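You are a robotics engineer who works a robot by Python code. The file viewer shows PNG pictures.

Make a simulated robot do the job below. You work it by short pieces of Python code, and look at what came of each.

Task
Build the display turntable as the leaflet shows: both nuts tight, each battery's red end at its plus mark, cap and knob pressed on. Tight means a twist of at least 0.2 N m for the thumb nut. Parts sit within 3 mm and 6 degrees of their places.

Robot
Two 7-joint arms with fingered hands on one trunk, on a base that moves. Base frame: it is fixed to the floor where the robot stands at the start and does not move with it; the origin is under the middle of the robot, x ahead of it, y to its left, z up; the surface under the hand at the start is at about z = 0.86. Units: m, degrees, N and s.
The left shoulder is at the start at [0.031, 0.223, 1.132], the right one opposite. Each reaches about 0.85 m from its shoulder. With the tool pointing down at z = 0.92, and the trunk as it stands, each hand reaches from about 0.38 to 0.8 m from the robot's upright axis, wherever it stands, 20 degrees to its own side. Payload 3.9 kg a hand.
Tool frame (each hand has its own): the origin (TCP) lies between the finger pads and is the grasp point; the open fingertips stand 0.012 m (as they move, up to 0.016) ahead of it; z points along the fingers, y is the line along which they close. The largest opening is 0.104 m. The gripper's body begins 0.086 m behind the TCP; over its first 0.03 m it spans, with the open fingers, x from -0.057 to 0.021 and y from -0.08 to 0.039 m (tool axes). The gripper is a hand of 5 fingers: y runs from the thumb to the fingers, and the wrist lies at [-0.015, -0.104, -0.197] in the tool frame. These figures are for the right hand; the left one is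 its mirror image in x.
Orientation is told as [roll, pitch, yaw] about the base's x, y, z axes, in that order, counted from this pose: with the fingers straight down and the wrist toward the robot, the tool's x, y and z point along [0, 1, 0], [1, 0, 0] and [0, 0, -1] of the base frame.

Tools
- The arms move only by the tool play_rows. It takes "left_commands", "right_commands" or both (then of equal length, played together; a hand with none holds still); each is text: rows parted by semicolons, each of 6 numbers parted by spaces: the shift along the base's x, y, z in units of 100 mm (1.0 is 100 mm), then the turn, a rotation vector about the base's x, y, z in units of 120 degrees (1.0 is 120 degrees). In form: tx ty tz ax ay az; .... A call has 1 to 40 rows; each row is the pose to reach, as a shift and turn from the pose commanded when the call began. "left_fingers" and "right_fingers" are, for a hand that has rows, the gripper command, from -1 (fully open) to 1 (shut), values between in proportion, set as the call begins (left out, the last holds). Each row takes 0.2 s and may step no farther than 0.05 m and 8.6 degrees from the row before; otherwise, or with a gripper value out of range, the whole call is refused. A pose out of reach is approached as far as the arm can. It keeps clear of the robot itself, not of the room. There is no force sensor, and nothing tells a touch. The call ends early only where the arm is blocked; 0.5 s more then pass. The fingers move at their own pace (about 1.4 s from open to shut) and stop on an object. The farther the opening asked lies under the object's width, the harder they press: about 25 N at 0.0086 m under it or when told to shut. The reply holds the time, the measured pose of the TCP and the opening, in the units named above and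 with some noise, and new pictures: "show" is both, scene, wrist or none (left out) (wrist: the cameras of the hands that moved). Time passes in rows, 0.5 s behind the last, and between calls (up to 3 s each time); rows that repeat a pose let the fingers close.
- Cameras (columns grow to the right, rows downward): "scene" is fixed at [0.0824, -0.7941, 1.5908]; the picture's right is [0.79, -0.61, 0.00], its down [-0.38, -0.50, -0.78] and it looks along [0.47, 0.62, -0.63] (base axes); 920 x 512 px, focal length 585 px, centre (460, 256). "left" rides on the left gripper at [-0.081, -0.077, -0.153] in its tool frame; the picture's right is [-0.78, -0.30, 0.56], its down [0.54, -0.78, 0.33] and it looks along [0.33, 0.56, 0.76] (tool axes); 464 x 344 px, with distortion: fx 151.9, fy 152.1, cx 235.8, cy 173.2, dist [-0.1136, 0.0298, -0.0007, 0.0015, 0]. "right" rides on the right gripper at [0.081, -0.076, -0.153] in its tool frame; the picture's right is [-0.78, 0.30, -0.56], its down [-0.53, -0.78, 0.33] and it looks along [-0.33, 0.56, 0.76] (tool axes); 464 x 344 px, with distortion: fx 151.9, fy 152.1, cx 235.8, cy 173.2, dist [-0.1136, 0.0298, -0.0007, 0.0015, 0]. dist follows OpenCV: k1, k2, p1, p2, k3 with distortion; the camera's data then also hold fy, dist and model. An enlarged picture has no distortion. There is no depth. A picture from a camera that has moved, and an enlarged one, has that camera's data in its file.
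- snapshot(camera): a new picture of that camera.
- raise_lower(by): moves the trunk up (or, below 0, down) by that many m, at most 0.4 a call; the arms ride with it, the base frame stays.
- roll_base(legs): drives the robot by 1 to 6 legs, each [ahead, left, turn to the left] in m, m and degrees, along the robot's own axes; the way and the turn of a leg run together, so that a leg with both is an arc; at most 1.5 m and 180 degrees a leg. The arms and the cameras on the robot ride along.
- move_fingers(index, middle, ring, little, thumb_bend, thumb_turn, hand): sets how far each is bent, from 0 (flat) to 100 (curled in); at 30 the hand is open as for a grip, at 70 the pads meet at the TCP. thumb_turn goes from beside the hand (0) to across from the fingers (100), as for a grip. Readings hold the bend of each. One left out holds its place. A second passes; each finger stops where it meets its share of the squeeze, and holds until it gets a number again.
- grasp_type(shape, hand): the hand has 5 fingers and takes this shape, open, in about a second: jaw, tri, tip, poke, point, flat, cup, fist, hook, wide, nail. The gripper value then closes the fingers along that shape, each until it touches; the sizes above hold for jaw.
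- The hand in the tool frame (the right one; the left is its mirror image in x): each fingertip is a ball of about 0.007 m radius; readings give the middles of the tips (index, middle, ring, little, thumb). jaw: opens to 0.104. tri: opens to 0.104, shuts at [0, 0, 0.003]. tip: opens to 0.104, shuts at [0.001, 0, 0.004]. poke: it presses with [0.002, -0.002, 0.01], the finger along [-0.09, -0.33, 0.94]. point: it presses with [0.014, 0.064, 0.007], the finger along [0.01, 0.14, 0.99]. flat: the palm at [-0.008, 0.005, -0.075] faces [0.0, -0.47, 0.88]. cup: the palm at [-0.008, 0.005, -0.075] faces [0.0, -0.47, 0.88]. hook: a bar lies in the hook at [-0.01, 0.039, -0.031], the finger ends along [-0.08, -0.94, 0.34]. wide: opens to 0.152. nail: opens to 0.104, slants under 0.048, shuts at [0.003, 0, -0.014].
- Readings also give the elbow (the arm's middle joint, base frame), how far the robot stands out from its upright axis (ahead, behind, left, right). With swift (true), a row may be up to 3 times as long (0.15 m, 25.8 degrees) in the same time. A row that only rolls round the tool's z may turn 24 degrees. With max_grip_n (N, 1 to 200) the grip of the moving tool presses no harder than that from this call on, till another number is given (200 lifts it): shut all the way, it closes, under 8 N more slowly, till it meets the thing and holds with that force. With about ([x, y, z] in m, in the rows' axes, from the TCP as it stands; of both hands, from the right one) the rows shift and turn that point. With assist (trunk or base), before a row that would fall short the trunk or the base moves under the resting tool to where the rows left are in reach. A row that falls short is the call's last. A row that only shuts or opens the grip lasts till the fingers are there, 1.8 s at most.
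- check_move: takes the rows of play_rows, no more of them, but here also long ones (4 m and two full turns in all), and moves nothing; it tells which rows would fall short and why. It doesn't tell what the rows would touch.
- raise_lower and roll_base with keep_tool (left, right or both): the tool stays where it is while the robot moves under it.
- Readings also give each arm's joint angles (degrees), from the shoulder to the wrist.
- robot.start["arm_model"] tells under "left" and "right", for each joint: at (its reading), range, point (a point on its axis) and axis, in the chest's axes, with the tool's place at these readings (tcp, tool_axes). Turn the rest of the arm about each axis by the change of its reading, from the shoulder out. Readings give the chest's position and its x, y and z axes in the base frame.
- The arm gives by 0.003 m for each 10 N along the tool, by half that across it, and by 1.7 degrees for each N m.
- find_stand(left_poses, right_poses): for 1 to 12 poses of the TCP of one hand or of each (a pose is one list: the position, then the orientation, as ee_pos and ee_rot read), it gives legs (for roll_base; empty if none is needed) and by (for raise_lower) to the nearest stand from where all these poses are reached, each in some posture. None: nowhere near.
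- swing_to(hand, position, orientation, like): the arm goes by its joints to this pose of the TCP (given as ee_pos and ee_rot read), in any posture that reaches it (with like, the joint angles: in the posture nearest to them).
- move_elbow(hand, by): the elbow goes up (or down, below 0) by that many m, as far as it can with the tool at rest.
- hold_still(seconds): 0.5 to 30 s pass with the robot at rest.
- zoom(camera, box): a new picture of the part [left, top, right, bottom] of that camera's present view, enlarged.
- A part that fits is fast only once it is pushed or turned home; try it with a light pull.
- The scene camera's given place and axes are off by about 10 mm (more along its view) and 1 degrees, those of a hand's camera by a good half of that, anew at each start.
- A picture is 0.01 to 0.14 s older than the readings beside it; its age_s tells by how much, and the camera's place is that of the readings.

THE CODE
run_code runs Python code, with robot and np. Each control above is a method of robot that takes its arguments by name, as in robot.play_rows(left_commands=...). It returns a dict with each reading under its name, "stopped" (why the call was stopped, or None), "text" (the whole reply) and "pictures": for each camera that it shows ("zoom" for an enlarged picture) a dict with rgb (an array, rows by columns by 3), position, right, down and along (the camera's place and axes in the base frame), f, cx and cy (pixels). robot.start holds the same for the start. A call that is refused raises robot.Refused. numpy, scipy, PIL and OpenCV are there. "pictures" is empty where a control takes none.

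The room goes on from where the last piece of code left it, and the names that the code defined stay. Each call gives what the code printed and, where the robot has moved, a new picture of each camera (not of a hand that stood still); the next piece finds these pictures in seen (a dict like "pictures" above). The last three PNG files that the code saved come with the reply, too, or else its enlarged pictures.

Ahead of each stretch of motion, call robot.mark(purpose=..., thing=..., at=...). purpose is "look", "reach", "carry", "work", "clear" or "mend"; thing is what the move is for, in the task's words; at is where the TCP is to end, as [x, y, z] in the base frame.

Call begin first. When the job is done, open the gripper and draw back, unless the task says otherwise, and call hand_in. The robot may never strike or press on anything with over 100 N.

Request:
begin()

```text
The code runs in /workdir/runs/start0.
time_s: 0.0
left_ee_pos: [0.5017, -0.0292, 1.1066]
left_ee_rot: [-0.1, 0.1, 0.1]
left_gripper_width: 0.1038
left_shape: jaw
left_bend: [30.0, 30.0, 30.0, 30.0, 30.0, 97.0]
left_fingertips: [[-0.0058, 0.0581, 0.0022], [0.0113, 0.0594, 0.0045], [0.0287, 0.0606, 0.0003], [0.0425, 0.0574, -0.019], [0.0, -0.059, 0.0023]]
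left_joint angles: [105.4, 11.4, -72.7, 91.7, 64.6, -101.5, 73.9]
left_elbow: [0.3503, 0.2687, 1.2013]
right_ee_pos: [0.3615, -0.3528, 1.0866]
right_ee_rot: [0.1, 0.0, 0.1]
right_gripper_width: 0.1035
right_shape: jaw
right_bend: [30.0, 30.0, 30.0, 30.0, 30.0, 97.0]
right_fingertips: [[0.0064, 0.0582, 0.0031], [-0.0108, 0.059, 0.0043], [-0.0276, 0.0583, 0.0009], [-0.043, 0.0575, -0.0189], [0.0004, -0.0587, 0.002]]
right_joint angles: [26.8, 116.4, -3.1, 129.4, 99.6, -59.9, 39.5]
right_elbow: [-0.0046, -0.5158, 1.2746]
trunk travel left (down, up): [-0.25, 0.141]
robot x, y, heading: [-0.0003, -0.0032, -0.0]
stands out: [0.579, 0.394, 0.333, 0.599]
chest position: [-0.0084, -0.0018, 1.135]
chest axes: [[0.9973, 0.0001, -0.0737], [0.0, 1.0, 0.0018], [0.0737, -0.0018, 0.9973]]
at 0 s; pictures: scene, right, left
```

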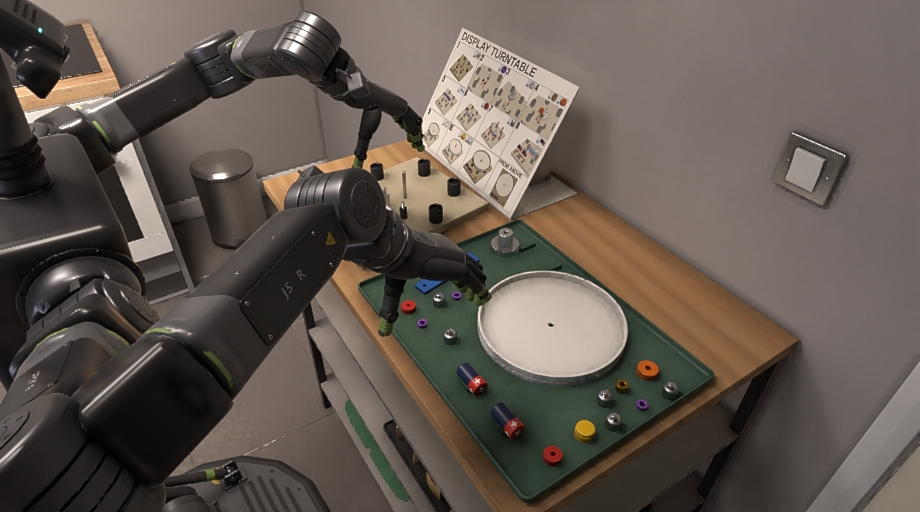

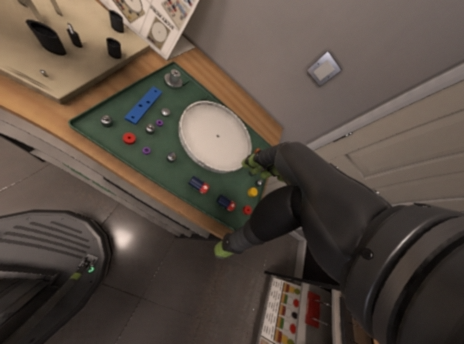

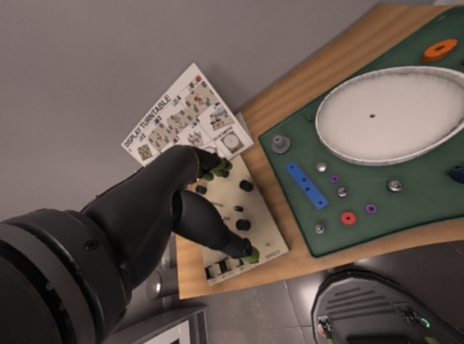

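```python
import os
from PIL import Image
print(os.getcwd())
print(robot.start.keys())
r=robot.zoom(camera="scene", box=[410,20,590,225])
print(r.keys()); p=r['pictures']['zoom']; print({k:(v if k!='rgb' else v.shape) for k,v in p.items()})
Image.fromarray(p['rgb']).save('leaf.png')
print(robot.start['arm_model'])
```

```text
/workdir/runs/start0
dict_keys(['stopped', 'text', 'time_s', 'left_ee_pos', 'left_ee_rot', 'left_gripper_width', 'left_shape', 'left_bend', 'left_fingertips', 'left_joint angles', 'left_elbow', 'right_ee_pos', 'right_ee_rot', 'right_gripper_width', 'right_shape', 'right_bend', 'right_fingertips', 'right_joint angles', 'right_elbow', 'trunk travel left (down, up)', 'robot x, y, heading', 'stands out', 'chest position', 'chest axes', 'pictures', 'arm_model'])
dict_keys(['stopped', 'text', '2.50 times; it has an f, cx and cy of its own', 'pictures'])
{'position': array([ 0.0824, -0.7941,  1.5908]), 'right': array([ 0.7933, -0.6089,  0.    ]), 'down': array([-0.3809, -0.4962, -0.7802]), 'along': array([ 0.475 ,  0.6189, -0.6256]), 'f': 1460.7, 'cx': 360.1, 'cy': 589.4, 'age_s': 0.082, 'rgb': (512, 920, 3)}
{'left': {'at': [105.44, 11.43, -72.66, 91.7, 64.64, -101.46, 73.87], 'range': [[-66.0, 170.0], [-23.0, 147.0], [-147.0, 147.0], [2.0, 144.0], [-164.0, 164.0], [-115.0, 115.0], [-172.0, 172.0]], 'point': [[0.0393, 0.1556, 0.0003], [0.0393, 0.2251, 0.0002], [0.1322, 0.2446, 0.0259], [0.3508, 0.2714, 0.0925], [0.377, 0.1838, 0.13], [0.3923, -0.0096, 0.1982], [0.4286, -0.0097, 0.1568]], 'axis': [[-0.0001, -1.0, 0.0018], [-0.2668, 0.0017, 0.9637], [-0.9447, -0.1985, -0.2612], [0.3116, -0.2938, -0.9037], [-0.0745, 0.9405, -0.3315], [-0.7225, -0.28, -0.6321], [-0.6588, 0.0017, 0.7523]], 'slides': [False, False, False, False, False, False, False], 'tcp': [0.511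, -0.0251, 0.0092], 'tool_axes': [[-0.0007, 1.0, -0.0028], [0.9973, 0.0009, 0.0734], [0.0734, -0.0028, -0.9973]]}, 'right': {'at': [26.82, 116.4, -3.12, 129.4, 99.65, -59.93, 39.46], 'range': [[-66.0, 170.0], [-23.0, 147.0], [-147.0, 147.0], [2.0, 144.0], [-164.0, 164.0], [-115.0, 115.0], [-172.0, 172.0]], 'point': [[0.0393, -0.1515, 0.0008], [0.0393, -0.221, 0.001], [0.0195, -0.309, 0.0401], [-0.0083, -0.5147, 0.1396], [0.0808, -0.4756, 0.1569], [0.252, -0.3626, 0.1697], [0.2883, -0.3627, 0.1284]], 'axis': [[-0.0001, -1.0, 0.0018], [-0.8922, -0.0007, -0.4517], [-0.2009, -0.895, 0.3982], [-0.3555, 0.4454, 0.8217], [0.8329, 0.5499, 0.0622], [0.4777, -0.7712, 0.4207], [0.6591, -0.002, -0.7521]], 'slides': [False, False, False, False, False, False, False], 'tcp': [0.3707, -0.3481, -0.0193], 'tool_axes': [[0.0003, 1.0, -0.0024], [0.9973, -0.0002, 0.0737], [0.0737, -0.0024, -0.9973]]}}
at 0 s; pictures: leaf.png
```

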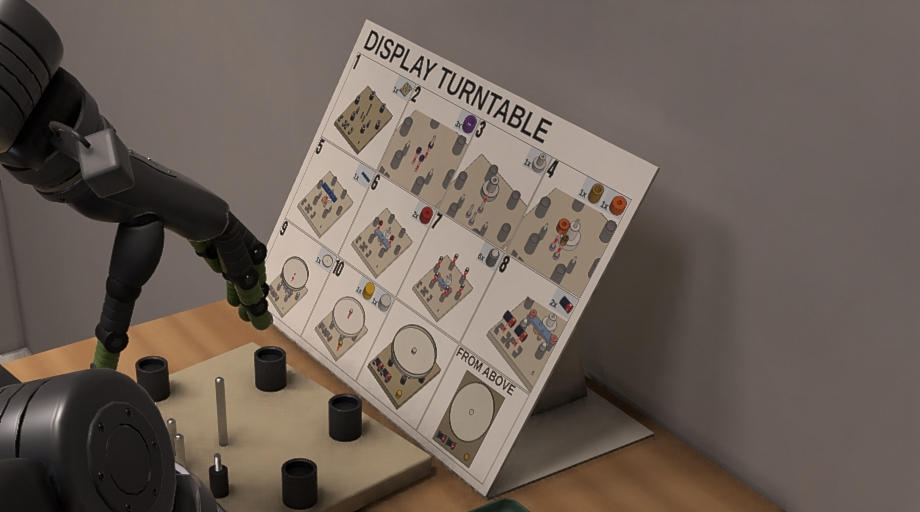

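```python
import cv2, pickle
def zoom(cam, box):
    return robot.zoom(camera=cam, box=[float(b) for b in box])['pictures']['zoom']
def z6(cx,cy,f=6,cam='scene'):
    W,H=(920,512) if cam=='scene' else (464,344)
    w,h=W/f/2,H/f/2
    return zoom(cam,[cx-w,cy-h,cx+w,cy+h])
def ray(p,u,v):
    d=np.array(p['right'])*(u-p['cx'])/p['f']+np.array(p['down'])*(v-p['cy'])/p.get('fy',p['f'])+np.array(p['along'])
    return d/np.linalg.norm(d)
def proj(p,X):
    X=np.asarray(X,float)-p['position']
    z=X@p['along']
    return np.stack([p['cx']+p['f']*(X@p['right'])/z, p['cy']+p.get('fy',p['f'])*(X@p['down'])/z],-1)
def onz(p,u,v,z):
    d=ray(p,u,v); return p['position']+d*(z-p['position'][2])/d[2]
zs=[]
for i,(cx,cy) in enumerate([(500,65),(510,110),(495,150),(490,185)]):
    p=z6(cx,cy); zs.append(p); print({k:(v if k!='rgb' else v.shape) for k,v in p.items()})
    Image.fromarray(p['rgb']).save(f'l{i}.png')
```

```text
{'position': array([ 0.0824, -0.7941,  1.5908]), 'right': array([ 0.7933, -0.6089,  0.    ]), 'down': array([-0.3809, -0.4962, -0.7802]), 'along': array([ 0.475 ,  0.6189, -0.6256]), 'f': 3506.3, 'cx': 220.2, 'cy': 1401.1, 'age_s': 0.082, 'rgb': (512, 920, 3)}
{'position': array([ 0.0824, -0.7941,  1.5908]), 'right': array([ 0.7933, -0.6089,  0.    ]), 'down': array([-0.3809, -0.4962, -0.7802]), 'along': array([ 0.475 ,  0.6189, -0.6256]), 'f': 3506.3, 'cx': 160.2, 'cy': 1131.3, 'age_s': 0.082, 'rgb': (512, 920, 3)}
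{'position': array([ 0.0824, -0.7941,  1.5908]), 'right': array([ 0.7933, -0.6089,  0.    ]), 'down': array([-0.3809, -0.4962, -0.7802]), 'along': array([ 0.475 ,  0.6189, -0.6256]), 'f': 3506.3, 'cx': 250.2, 'cy': 891.5, 'age_s': 0.082, 'rgb': (512, 920, 3)}
{'position': array([ 0.0824, -0.7941,  1.5908]), 'right': array([ 0.7933, -0.6089,  0.    ]), 'down': array([-0.3809, -0.4962, -0.7802]), 'along': array([ 0.475 ,  0.6189, -0.6256]), 'f': 3506.3, 'cx': 280.1, 'cy': 681.7, 'age_s': 0.082, 'rgb': (512, 920, 3)}
at 0 s; pictures: l1.png, l2.png, l3.png
```

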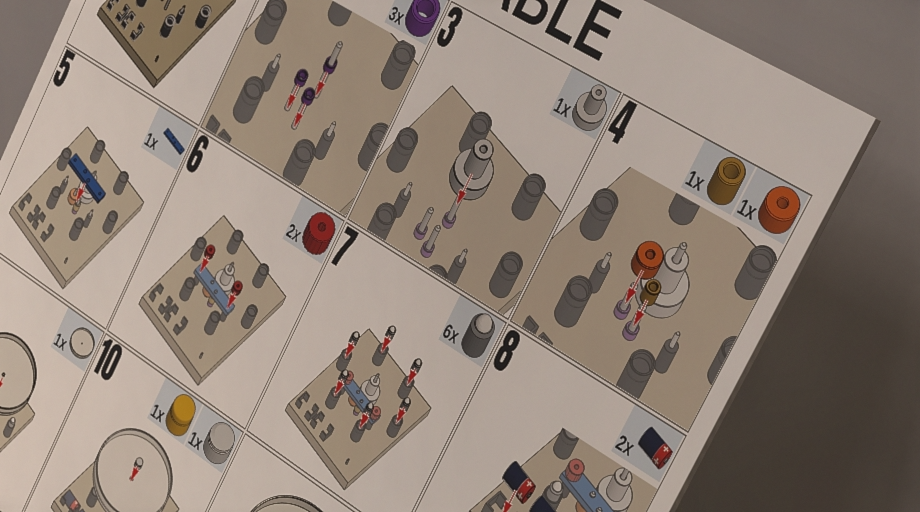

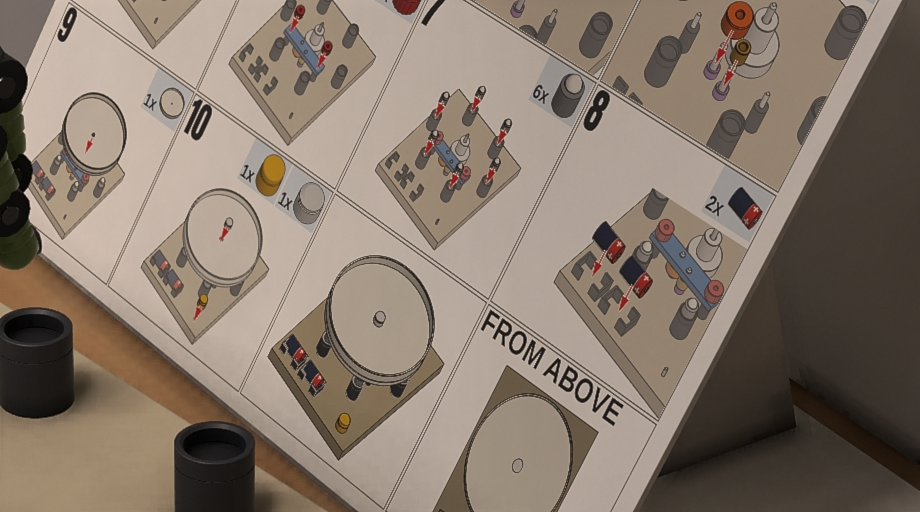

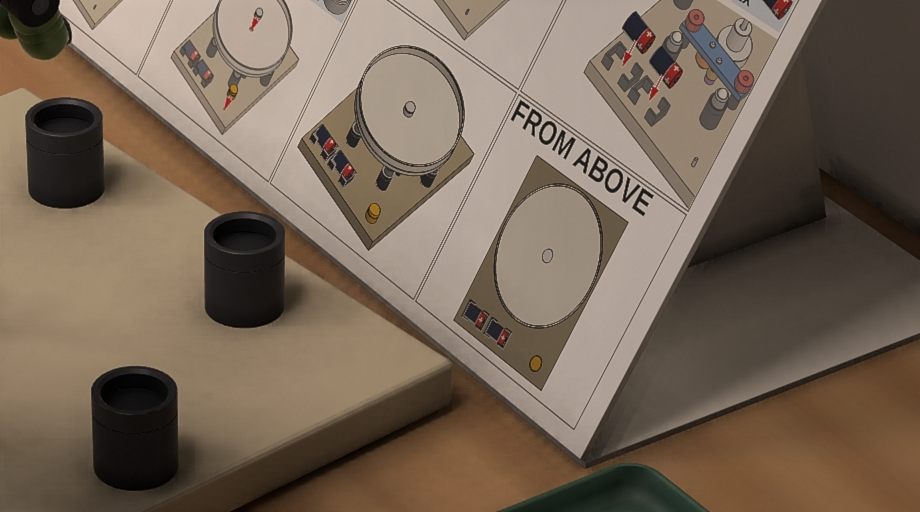

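```python
S=robot.start['pictures']['scene']
def mosaic(x0,y0,x1,y1,cam='scene',k=6):
    W,H=(920,512) if cam=='scene' else (464,344)
    w,h=W/k,H/k
    nx=int(np.ceil((x1-x0)/(w*0.95))); ny=int(np.ceil((y1-y0)/(h*0.95)))
    out=np.zeros((int((y1-y0)*k),int((x1-x0)*k),3),np.uint8)
    P=None
    for j in range(ny):
        for i in range(nx):
            bx=min(max(x0+i*w*0.95,0),W-w); by=min(max(y0+j*h*0.95,0),H-h)
            p=zoom(cam,[bx,by,bx+w,by+h])
            if P is None:
                P=dict(p); P['f']=585*k; P['cx']=(460-x0)*k; P['cy']=(256-y0)*k
            s=P['f']/p['f']
            M=np.array([[s,0,P['cx']-s*p['cx']],[0,s,P['cy']-s*p['cy']]])
            im=cv2.warpAffine(p['rgb'],M,(out.shape[1],out.shape[0]),flags=cv2.INTER_CUBIC)
            m=cv2.warpAffine(np.full(p['rgb'].shape[:2],255,np.uint8),M,(out.shape[1],out.shape[0]))
            m=cv2.erode(m,np.ones((5,5),np.uint8))==255
            out[m]=im[m]
    P['rgb']=out
    return P
print({k:(v if k!='rgb' else v.shape) for k,v in S.items()})
ML=mosaic(410,20,590,225)
src=np.float32([[464,28],[580,85.5],[511,218],[412,138]])
src=(src-[410,20])*6
dst=np.float32([[0,0],[2000,0],[2000,1650],[0,1650]])
Hm=cv2.getPerspectiveTransform(src.astype(np.float32),dst)
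R=cv2.warpPerspective(ML['rgb'],Hm,(2000,1650),flags=cv2.INTER_CUBIC)
Image.fromarray(R).save('rect.png')
Image.fromarray(R[100:700,:]).save('rect1.png')
Image.fromarray(R[600:1650,:]).save('rect2.png')
```

```text
{'position': array([ 0.0824, -0.7941,  1.5908]), 'right': array([ 0.7933, -0.6089,  0.    ]), 'down': array([-0.3809, -0.4962, -0.7802]), 'along': array([ 0.475 ,  0.6189, -0.6256]), 'f': 584.8, 'cx': 460.0, 'cy': 256.0, 'age_s': 0.082, 'rgb': (512, 920, 3)}
at 0 s; pictures: rect.png, rect1.png, rect2.png
```

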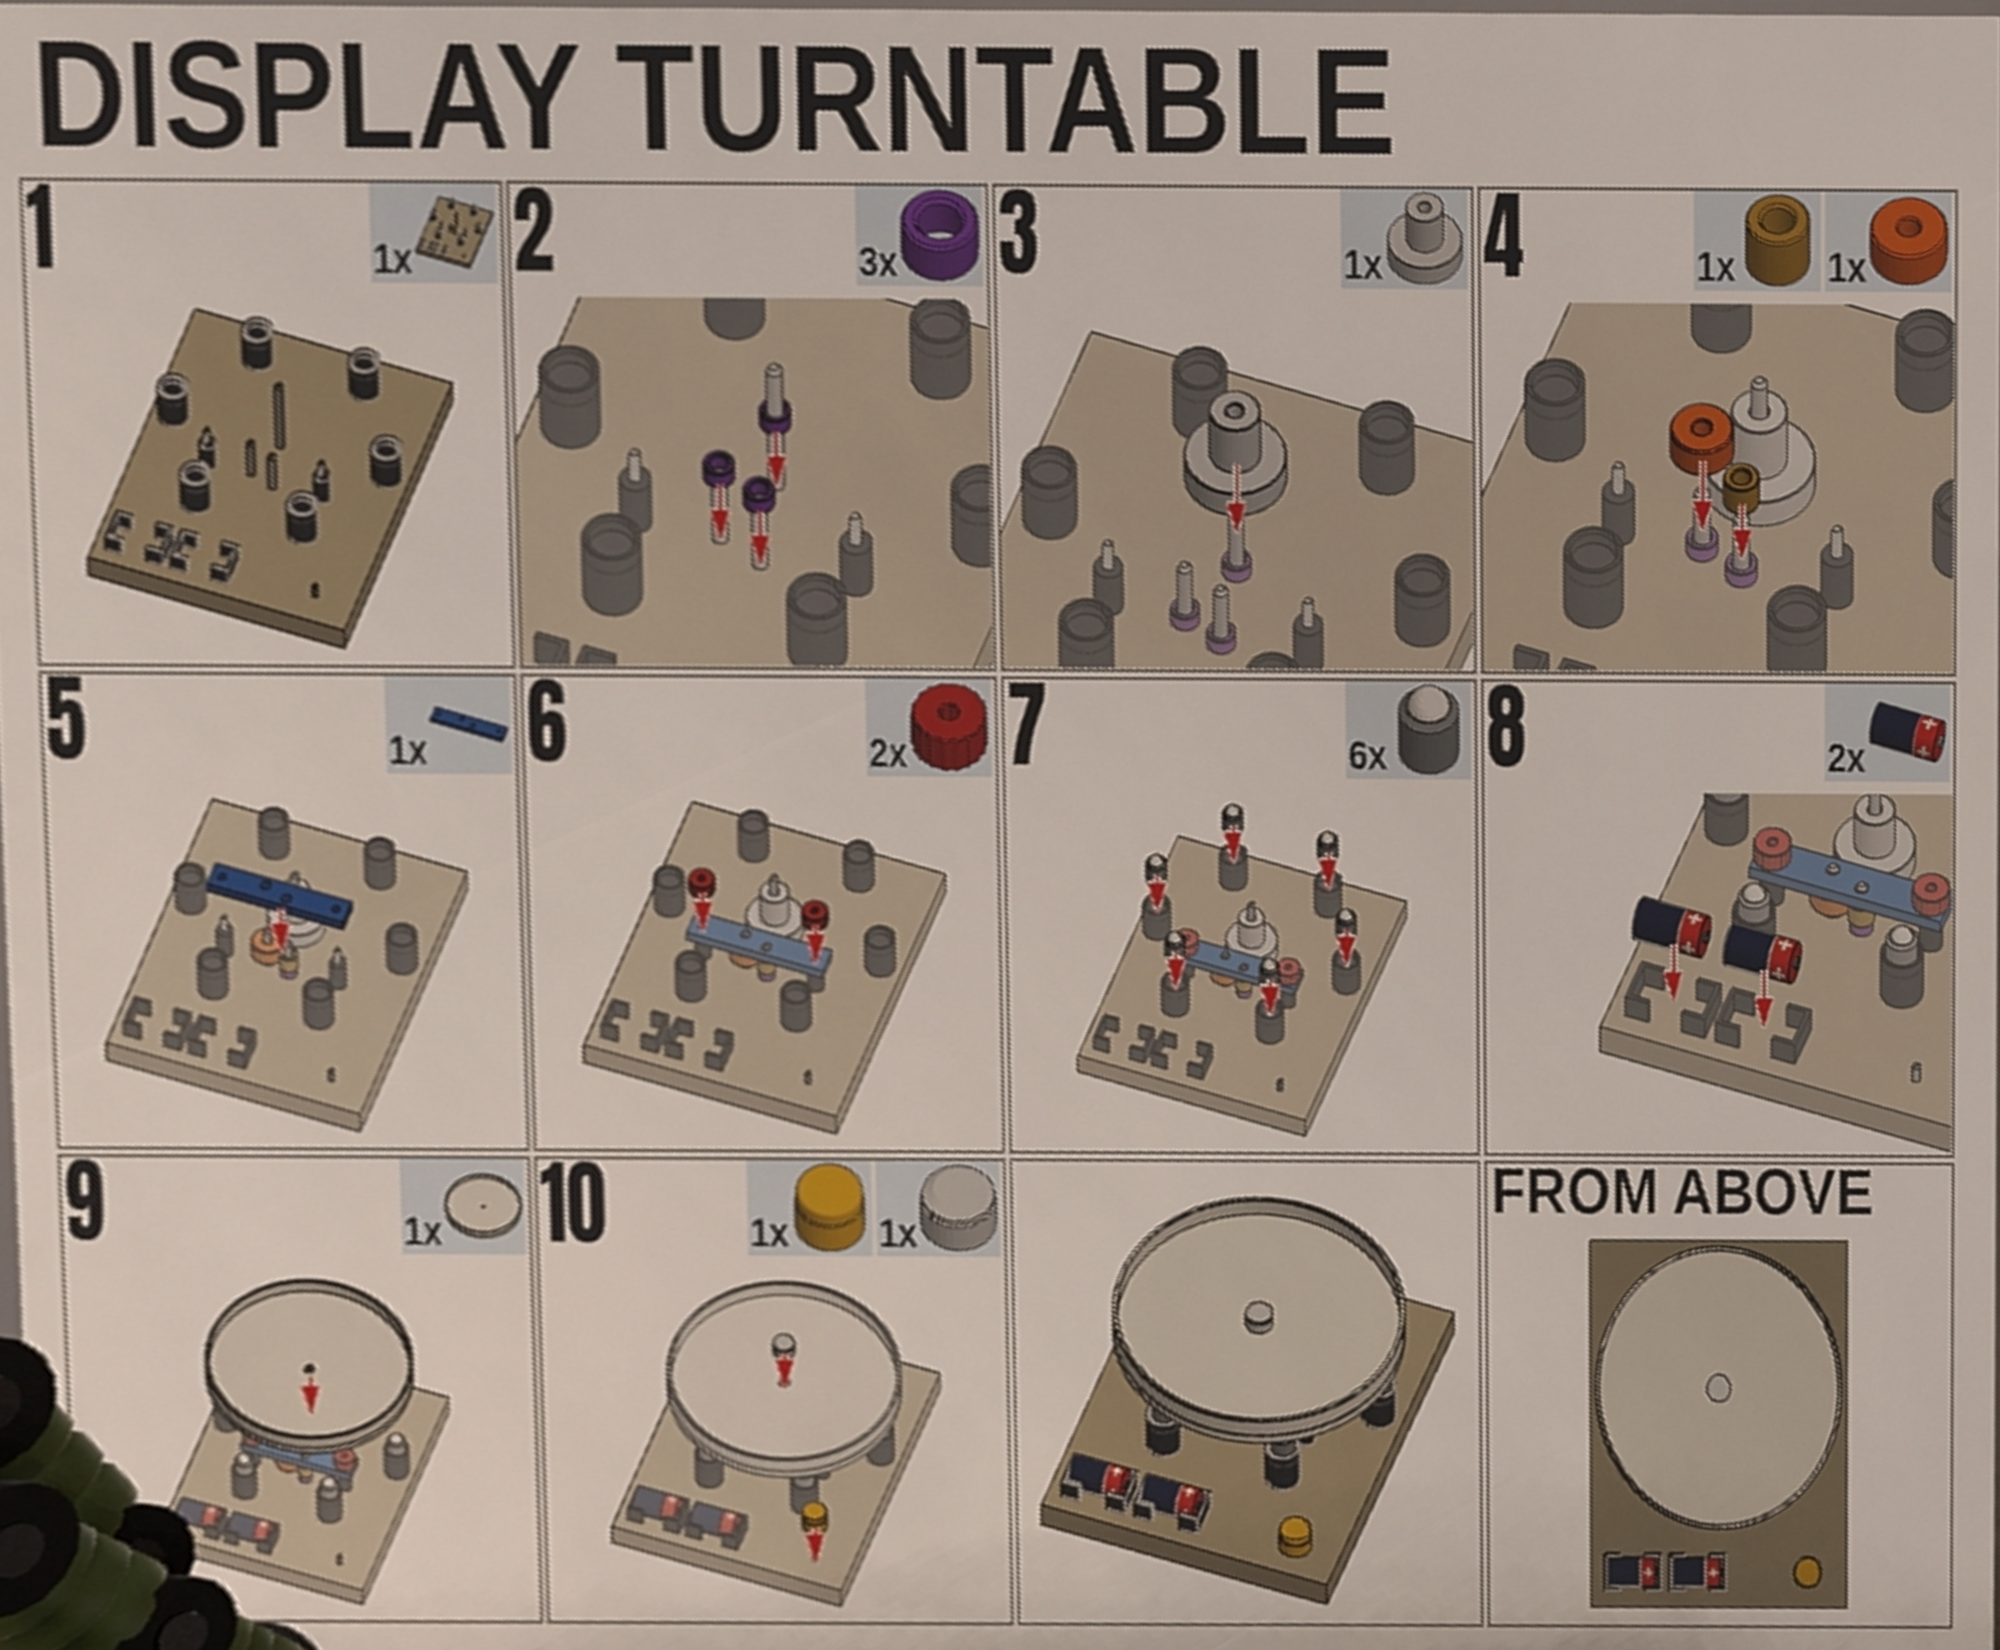

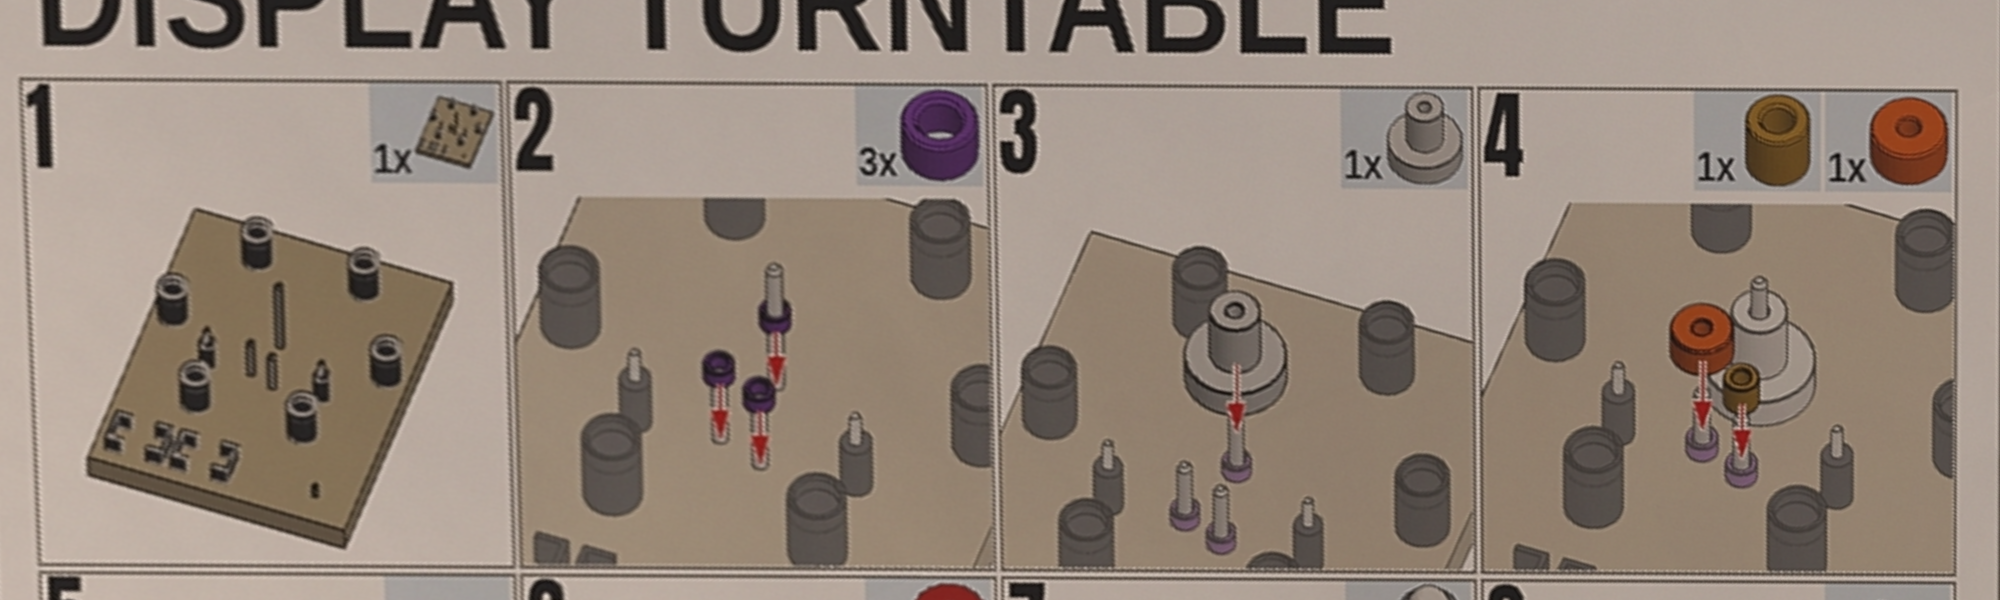

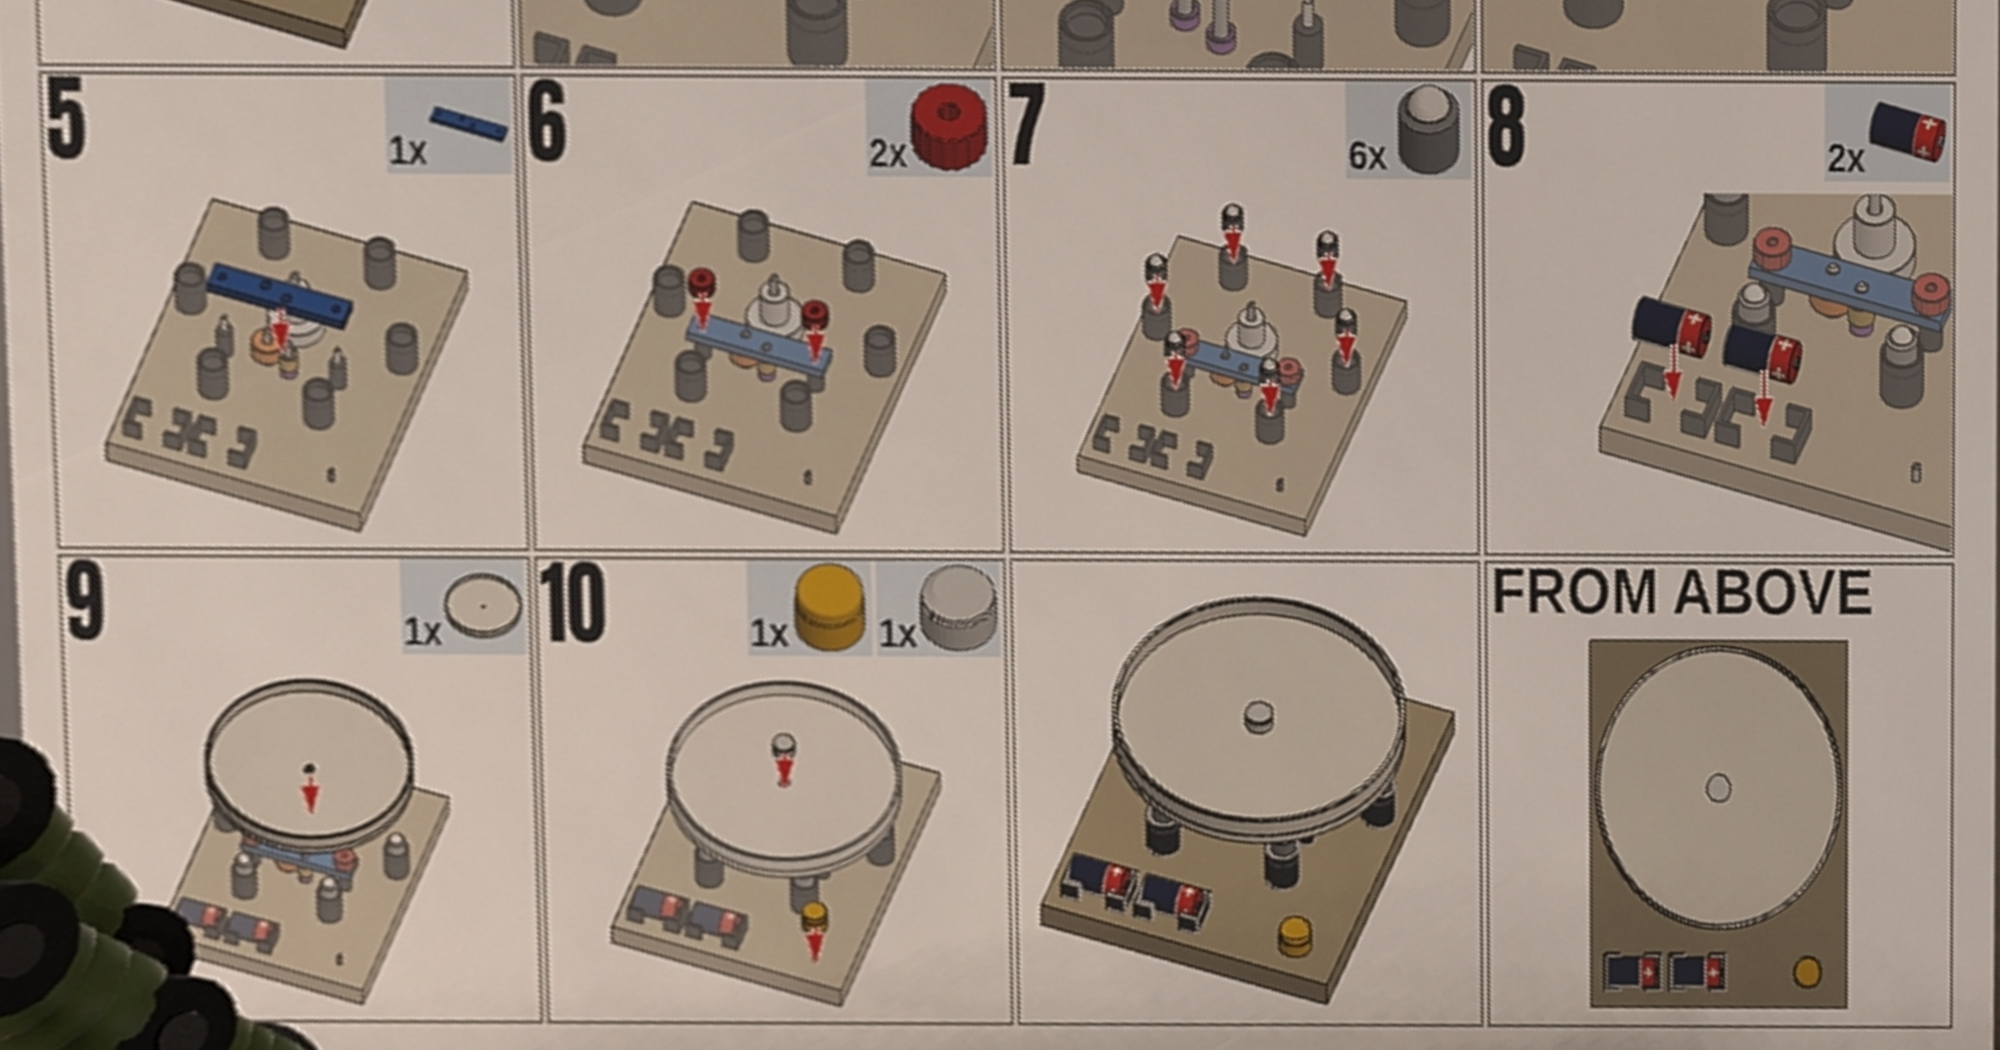

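```python
MT=mosaic(350,215,730,510)
Image.fromarray(MT['rgb']).save('tray.png')
MB=mosaic(255,135,500,260)
Image.fromarray(MB['rgb']).save('base.png')
```

```text
at 0 s; pictures: base.png
```

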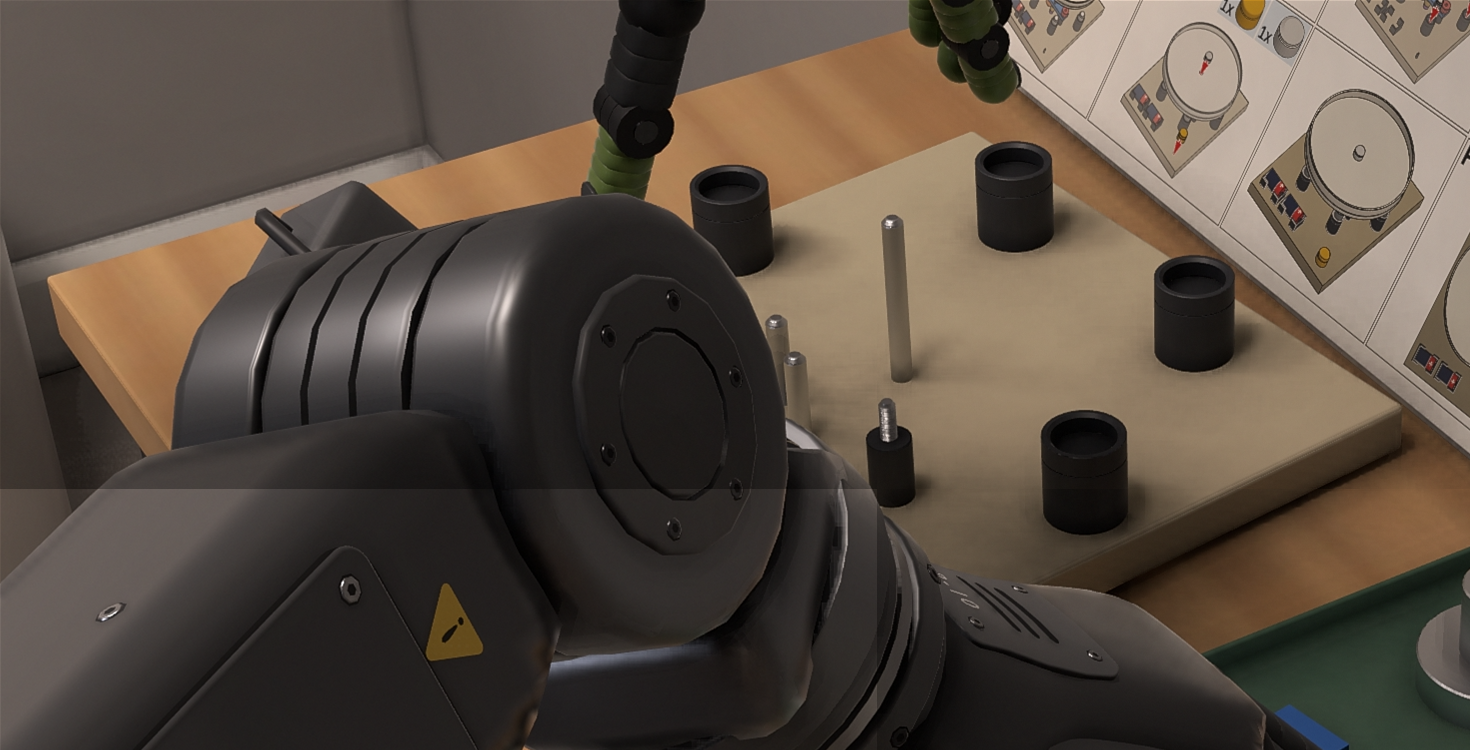

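View /workdir/runs/start0/tray.png

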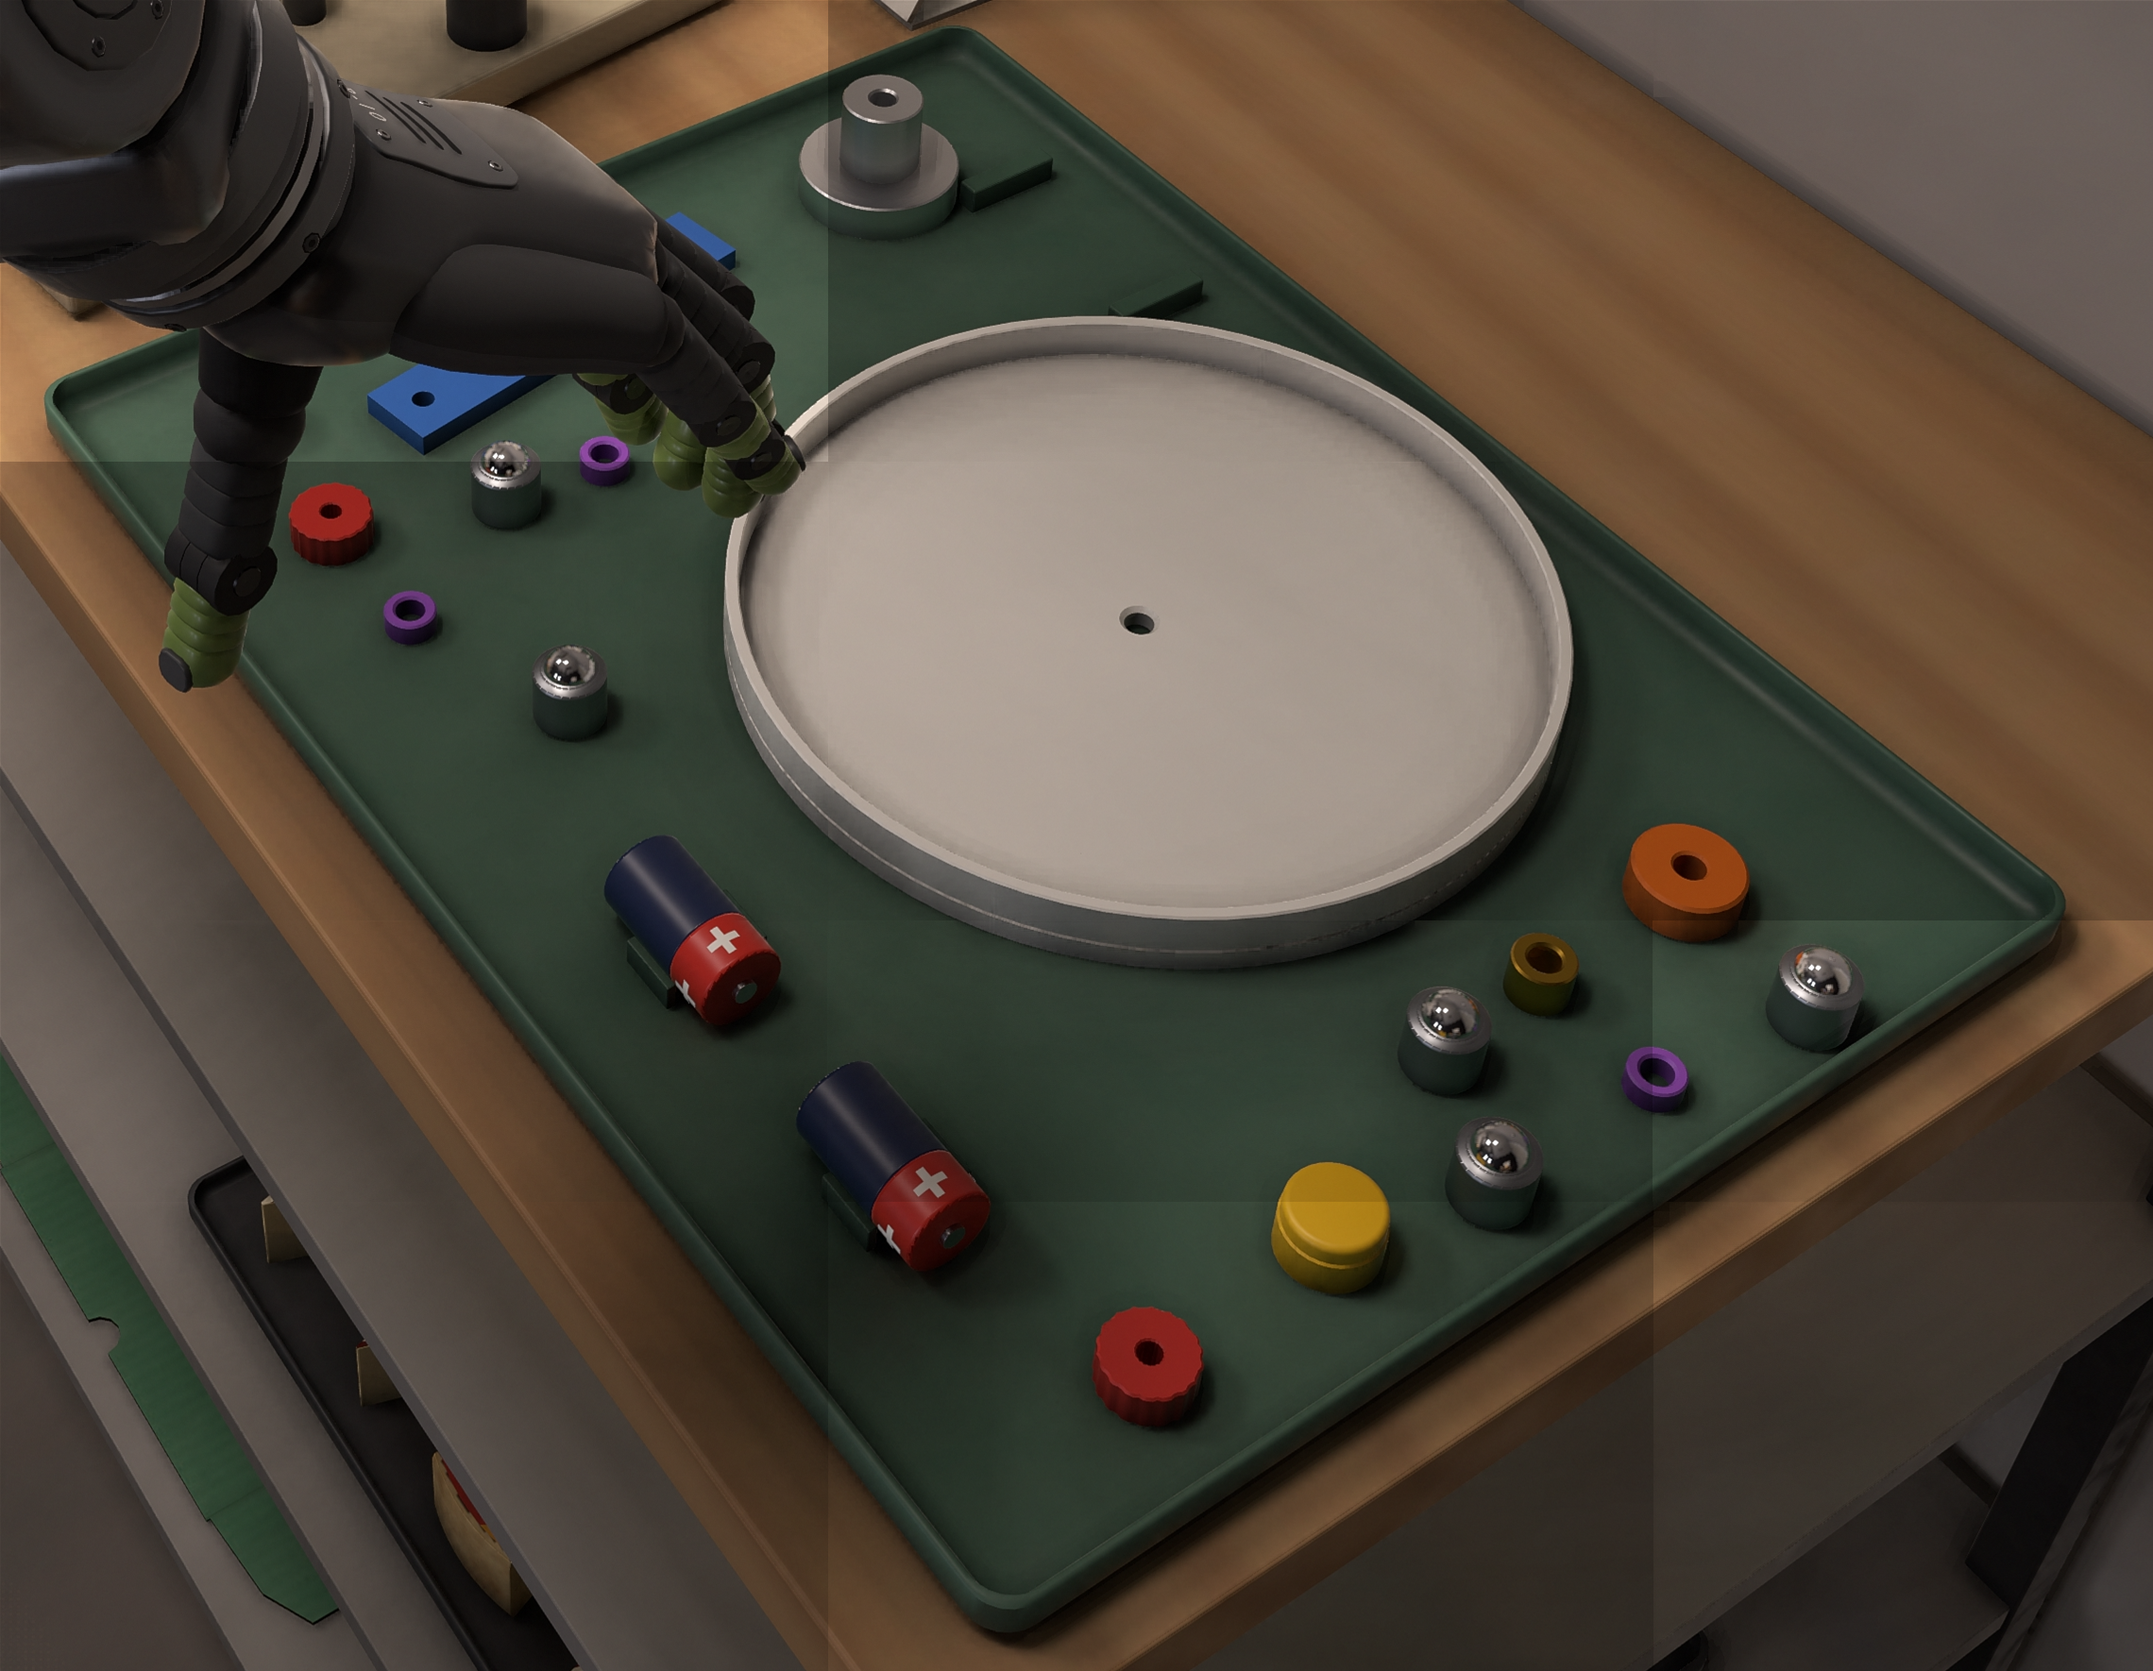

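```python
def info(p): return {k:(np.round(v,4).tolist() if k not in('rgb','model') else (v.shape if k=='rgb' else v)) for k,v in p.items()}
a=zoom('left',[170,130,350,300]); print(info(a)); Image.fromarray(a['rgb']).save('a.png')
b=zoom('right',[0,0,200,150]); print(info(b)); Image.fromarray(b['rgb']).save('b.png')
c=zoom('left',[260,110,420,250]); print(info(c)); Image.fromarray(c['rgb']).save('c.png')
print(info(robot.start['pictures']['left']))
print(info(robot.start['pictures']['right']))
```

```text
{'position': [0.427, -0.1101, 1.2569], 'right': [-0.2961, -0.776, -0.5567], 'down': [-0.7771, 0.5347, -0.3319], 'along': [0.5553, 0.3344, -0.7614], 'f': 282.0, 'cx': 181.4, 'cy': 85.3, 'age_s': 0.021, 'rgb': (348, 464, 3)}
{'position': [0.2838, -0.2706, 1.2394], 'right': [0.2956, -0.7768, 0.556], 'down': [-0.777, -0.5341, -0.3331], 'along': [0.5558, -0.3336, -0.7614], 'f': 311.2, 'cx': 533.1, 'cy': 395.8, 'age_s': 0.02, 'rgb': (348, 464, 3)}
{'position': [0.427, -0.1101, 1.2569], 'right': [-0.2961, -0.776, -0.5567], 'down': [-0.7771, 0.5347, -0.3319], 'along': [0.5553, 0.3344, -0.7614], 'f': 339.1, 'cx': -24.2, 'cy': 156.4, 'age_s': 0.021, 'rgb': (348, 464, 3)}
{'position': [0.427, -0.1101, 1.2569], 'right': [-0.2961, -0.776, -0.5567], 'down': [-0.7771, 0.5347, -0.3319], 'along': [0.5553, 0.3344, -0.7614], 'f': 151.9, 'cx': 235.8, 'cy': 173.2, 'fy': 152.1, 'dist': [-0.1136, 0.0298, -0.0007, 0.0015, 0.0], 'model': 'radial', 'age_s': 0.021, 'rgb': (344, 464, 3)}
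{'position': [0.2838, -0.2706, 1.2394], 'right': [0.2956, -0.7768, 0.556], 'down': [-0.777, -0.5341, -0.3331], 'along': [0.5558, -0.3336, -0.7614], 'f': 151.9, 'cx': 235.8, 'cy': 173.2, 'fy': 152.1, 'dist': [-0.1136, 0.0298, -0.0007, 0.0015, 0.0], 'model': 'radial', 'age_s': 0.02, 'rgb': (344, 464, 3)}
at 0 s; pictures: a.png, b.png, c.png
```

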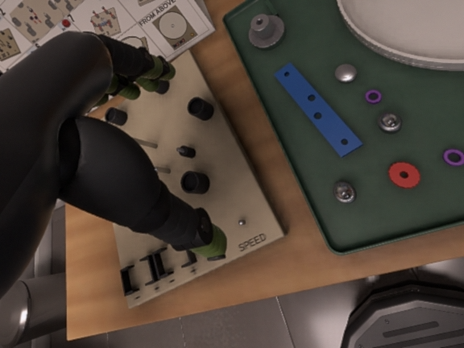

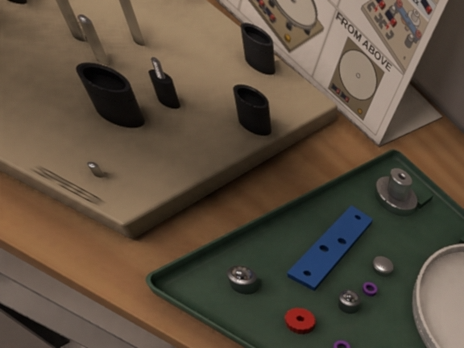

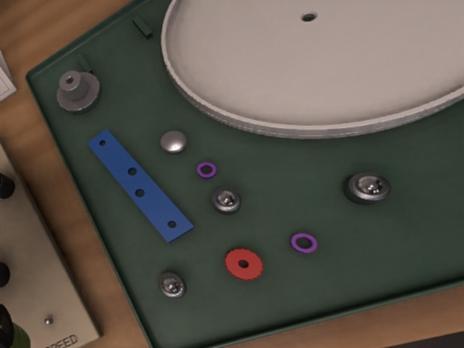

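```python
k=2280/2184
tr={'wheel_top':(895,99,0.90),'bar_h1':(429,404,0.87),'nutA':(336,518,0.876),'spA':(613,460,0.872),'spB':(416,618,0.872),'rolB':(513,468,0.88),'rolC':(578,678,0.88),
'plat':(1154,629,0.872),'bat1':(705,930,0.885),'bat2':(905,1170,0.885),'nutB':(1165,1370,0.876),'knob':(1352,1225,0.885),'rolD':(1470,1028,0.88),'rolE':(1520,1165,0.88),'rolF':(1848,988,0.88),'spC':(1680,1087,0.872),'brass':(1566,971,0.88),'orange':(1713,878,0.878),
'tray_c1':(45,400,0.87),'tray_c2':(975,25,0.87),'tray_c3':(2095,905,0.87),'tray_c4':(1020,1630,0.87),'plat_l':(735,580,0.885),'plat_r':(1595,670,0.885)}
for n,(u,v,z) in tr.items(): print(n,np.round(onz(MT,u*k,v*k,z),4))
bs={'pin_base':(901,376,0.88),'c1':(975,133,0.88),'c2':(1400,407,0.88),'c2b':(1400,450,0.86),'cupFL':(1014,238,0.88),'cupFR':(1194,352,0.88),'cupR':(1084,512,0.88),'cupL':(735,258,0.88),'post':(891,493,0.88),'tablec':(48,278,0.86)}
for n,(u,v,z) in bs.items(): print(n,np.round(onz(MB,u,v,z),4))
def tri(obs):
    A=np.zeros((3,3));bb=np.zeros(3)
    for p,u,v in obs:
        d=ray(p,u,v); M=np.eye(3)-np.outer(d,d); A+=M; bb+=M@p['position']
    X=np.linalg.solve(A,bb)
    return np.round(X,4),[round(float(np.linalg.norm(np.cross(X-p['position'],ray(p,u,v))))*1000,1) for p,u,v in obs]
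print(tri([(MT,895*k,99*k),(b,402,175),(c,69,80)]))
print(tri([(MT,336*k,518*k),(b,300,318),(c,243,264)]))
print(tri([(b,300,318),(c,243,264)]))
print(tri([(b,132,228),(a,283,235)]))
print(tri([(b,92,164),(a,242,221)]))
```

```text
wheel_top [ 0.725  -0.1061  0.9   ]
bar_h1 [ 0.5248 -0.11    0.87  ]
nutA [ 0.4683 -0.1416  0.876 ]
spA [ 0.5545 -0.1691  0.872 ]
spB [ 0.4655 -0.1887  0.872 ]
rolB [ 0.5223 -0.16    0.88  ]
rolC [ 0.4846 -0.2442  0.88  ]
plat [ 0.6374 -0.3265  0.872 ]
bat1 [ 0.4534 -0.3426  0.885 ]
bat2 [ 0.4456 -0.4325  0.885 ]
nutB [ 0.4621 -0.5086  0.876 ]
knob [ 0.5221 -0.5114  0.885 ]
rolD [ 0.5943 -0.4866  0.88  ]
rolE [ 0.5718 -0.5229  0.88  ]
rolF [ 0.6834 -0.5386  0.88  ]
spC [ 0.6288 -0.5291  0.872 ]
brass [ 0.6287 -0.4895  0.88  ]
orange [ 0.6872 -0.492   0.878 ]
tray_c1 [ 0.4276 -0.0328  0.87  ]
tray_c2 [ 0.807  -0.0593  0.87  ]
tray_c3 [ 0.7694 -0.5585  0.87  ]
tray_c4 [ 0.3926 -0.5337  0.87  ]
plat_l [ 0.5428 -0.2444  0.885 ]
plat_r [ 0.7168 -0.4245  0.885 ]
pin_base [0.6515 0.1472 0.88  ]
c1 [0.7758 0.2811 0.88  ]
c2 [0.7847 0.019  0.88  ]
c2b [0.7862 0.0198 0.86  ]
cupFL [0.741  0.2029 0.88  ]
cupFR [0.7473 0.0943 0.88  ]
cupR [0.6545 0.0353 0.88  ]
cupL [0.6465 0.2565 0.88  ]
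post [0.6072 0.0862 0.88  ]
tablec [0.4387 0.4386 0.86  ]
(array([ 0.712 , -0.1103,  0.9043]), [7.6, 4.3, 9.8])
(array([ 0.4564, -0.1452,  0.8825]), [8.6, 0.9, 8.8])
(array([ 0.4517, -0.1439,  0.8847]), [4.5, 4.5])
(array([ 0.4431, -0.0033,  0.8829]), [6.0, 6.0])
(array([0.4686, 0.0338, 0.9012]), [1.9, 1.9])
at 0 s; pictures: none, as the robot has not moved
```

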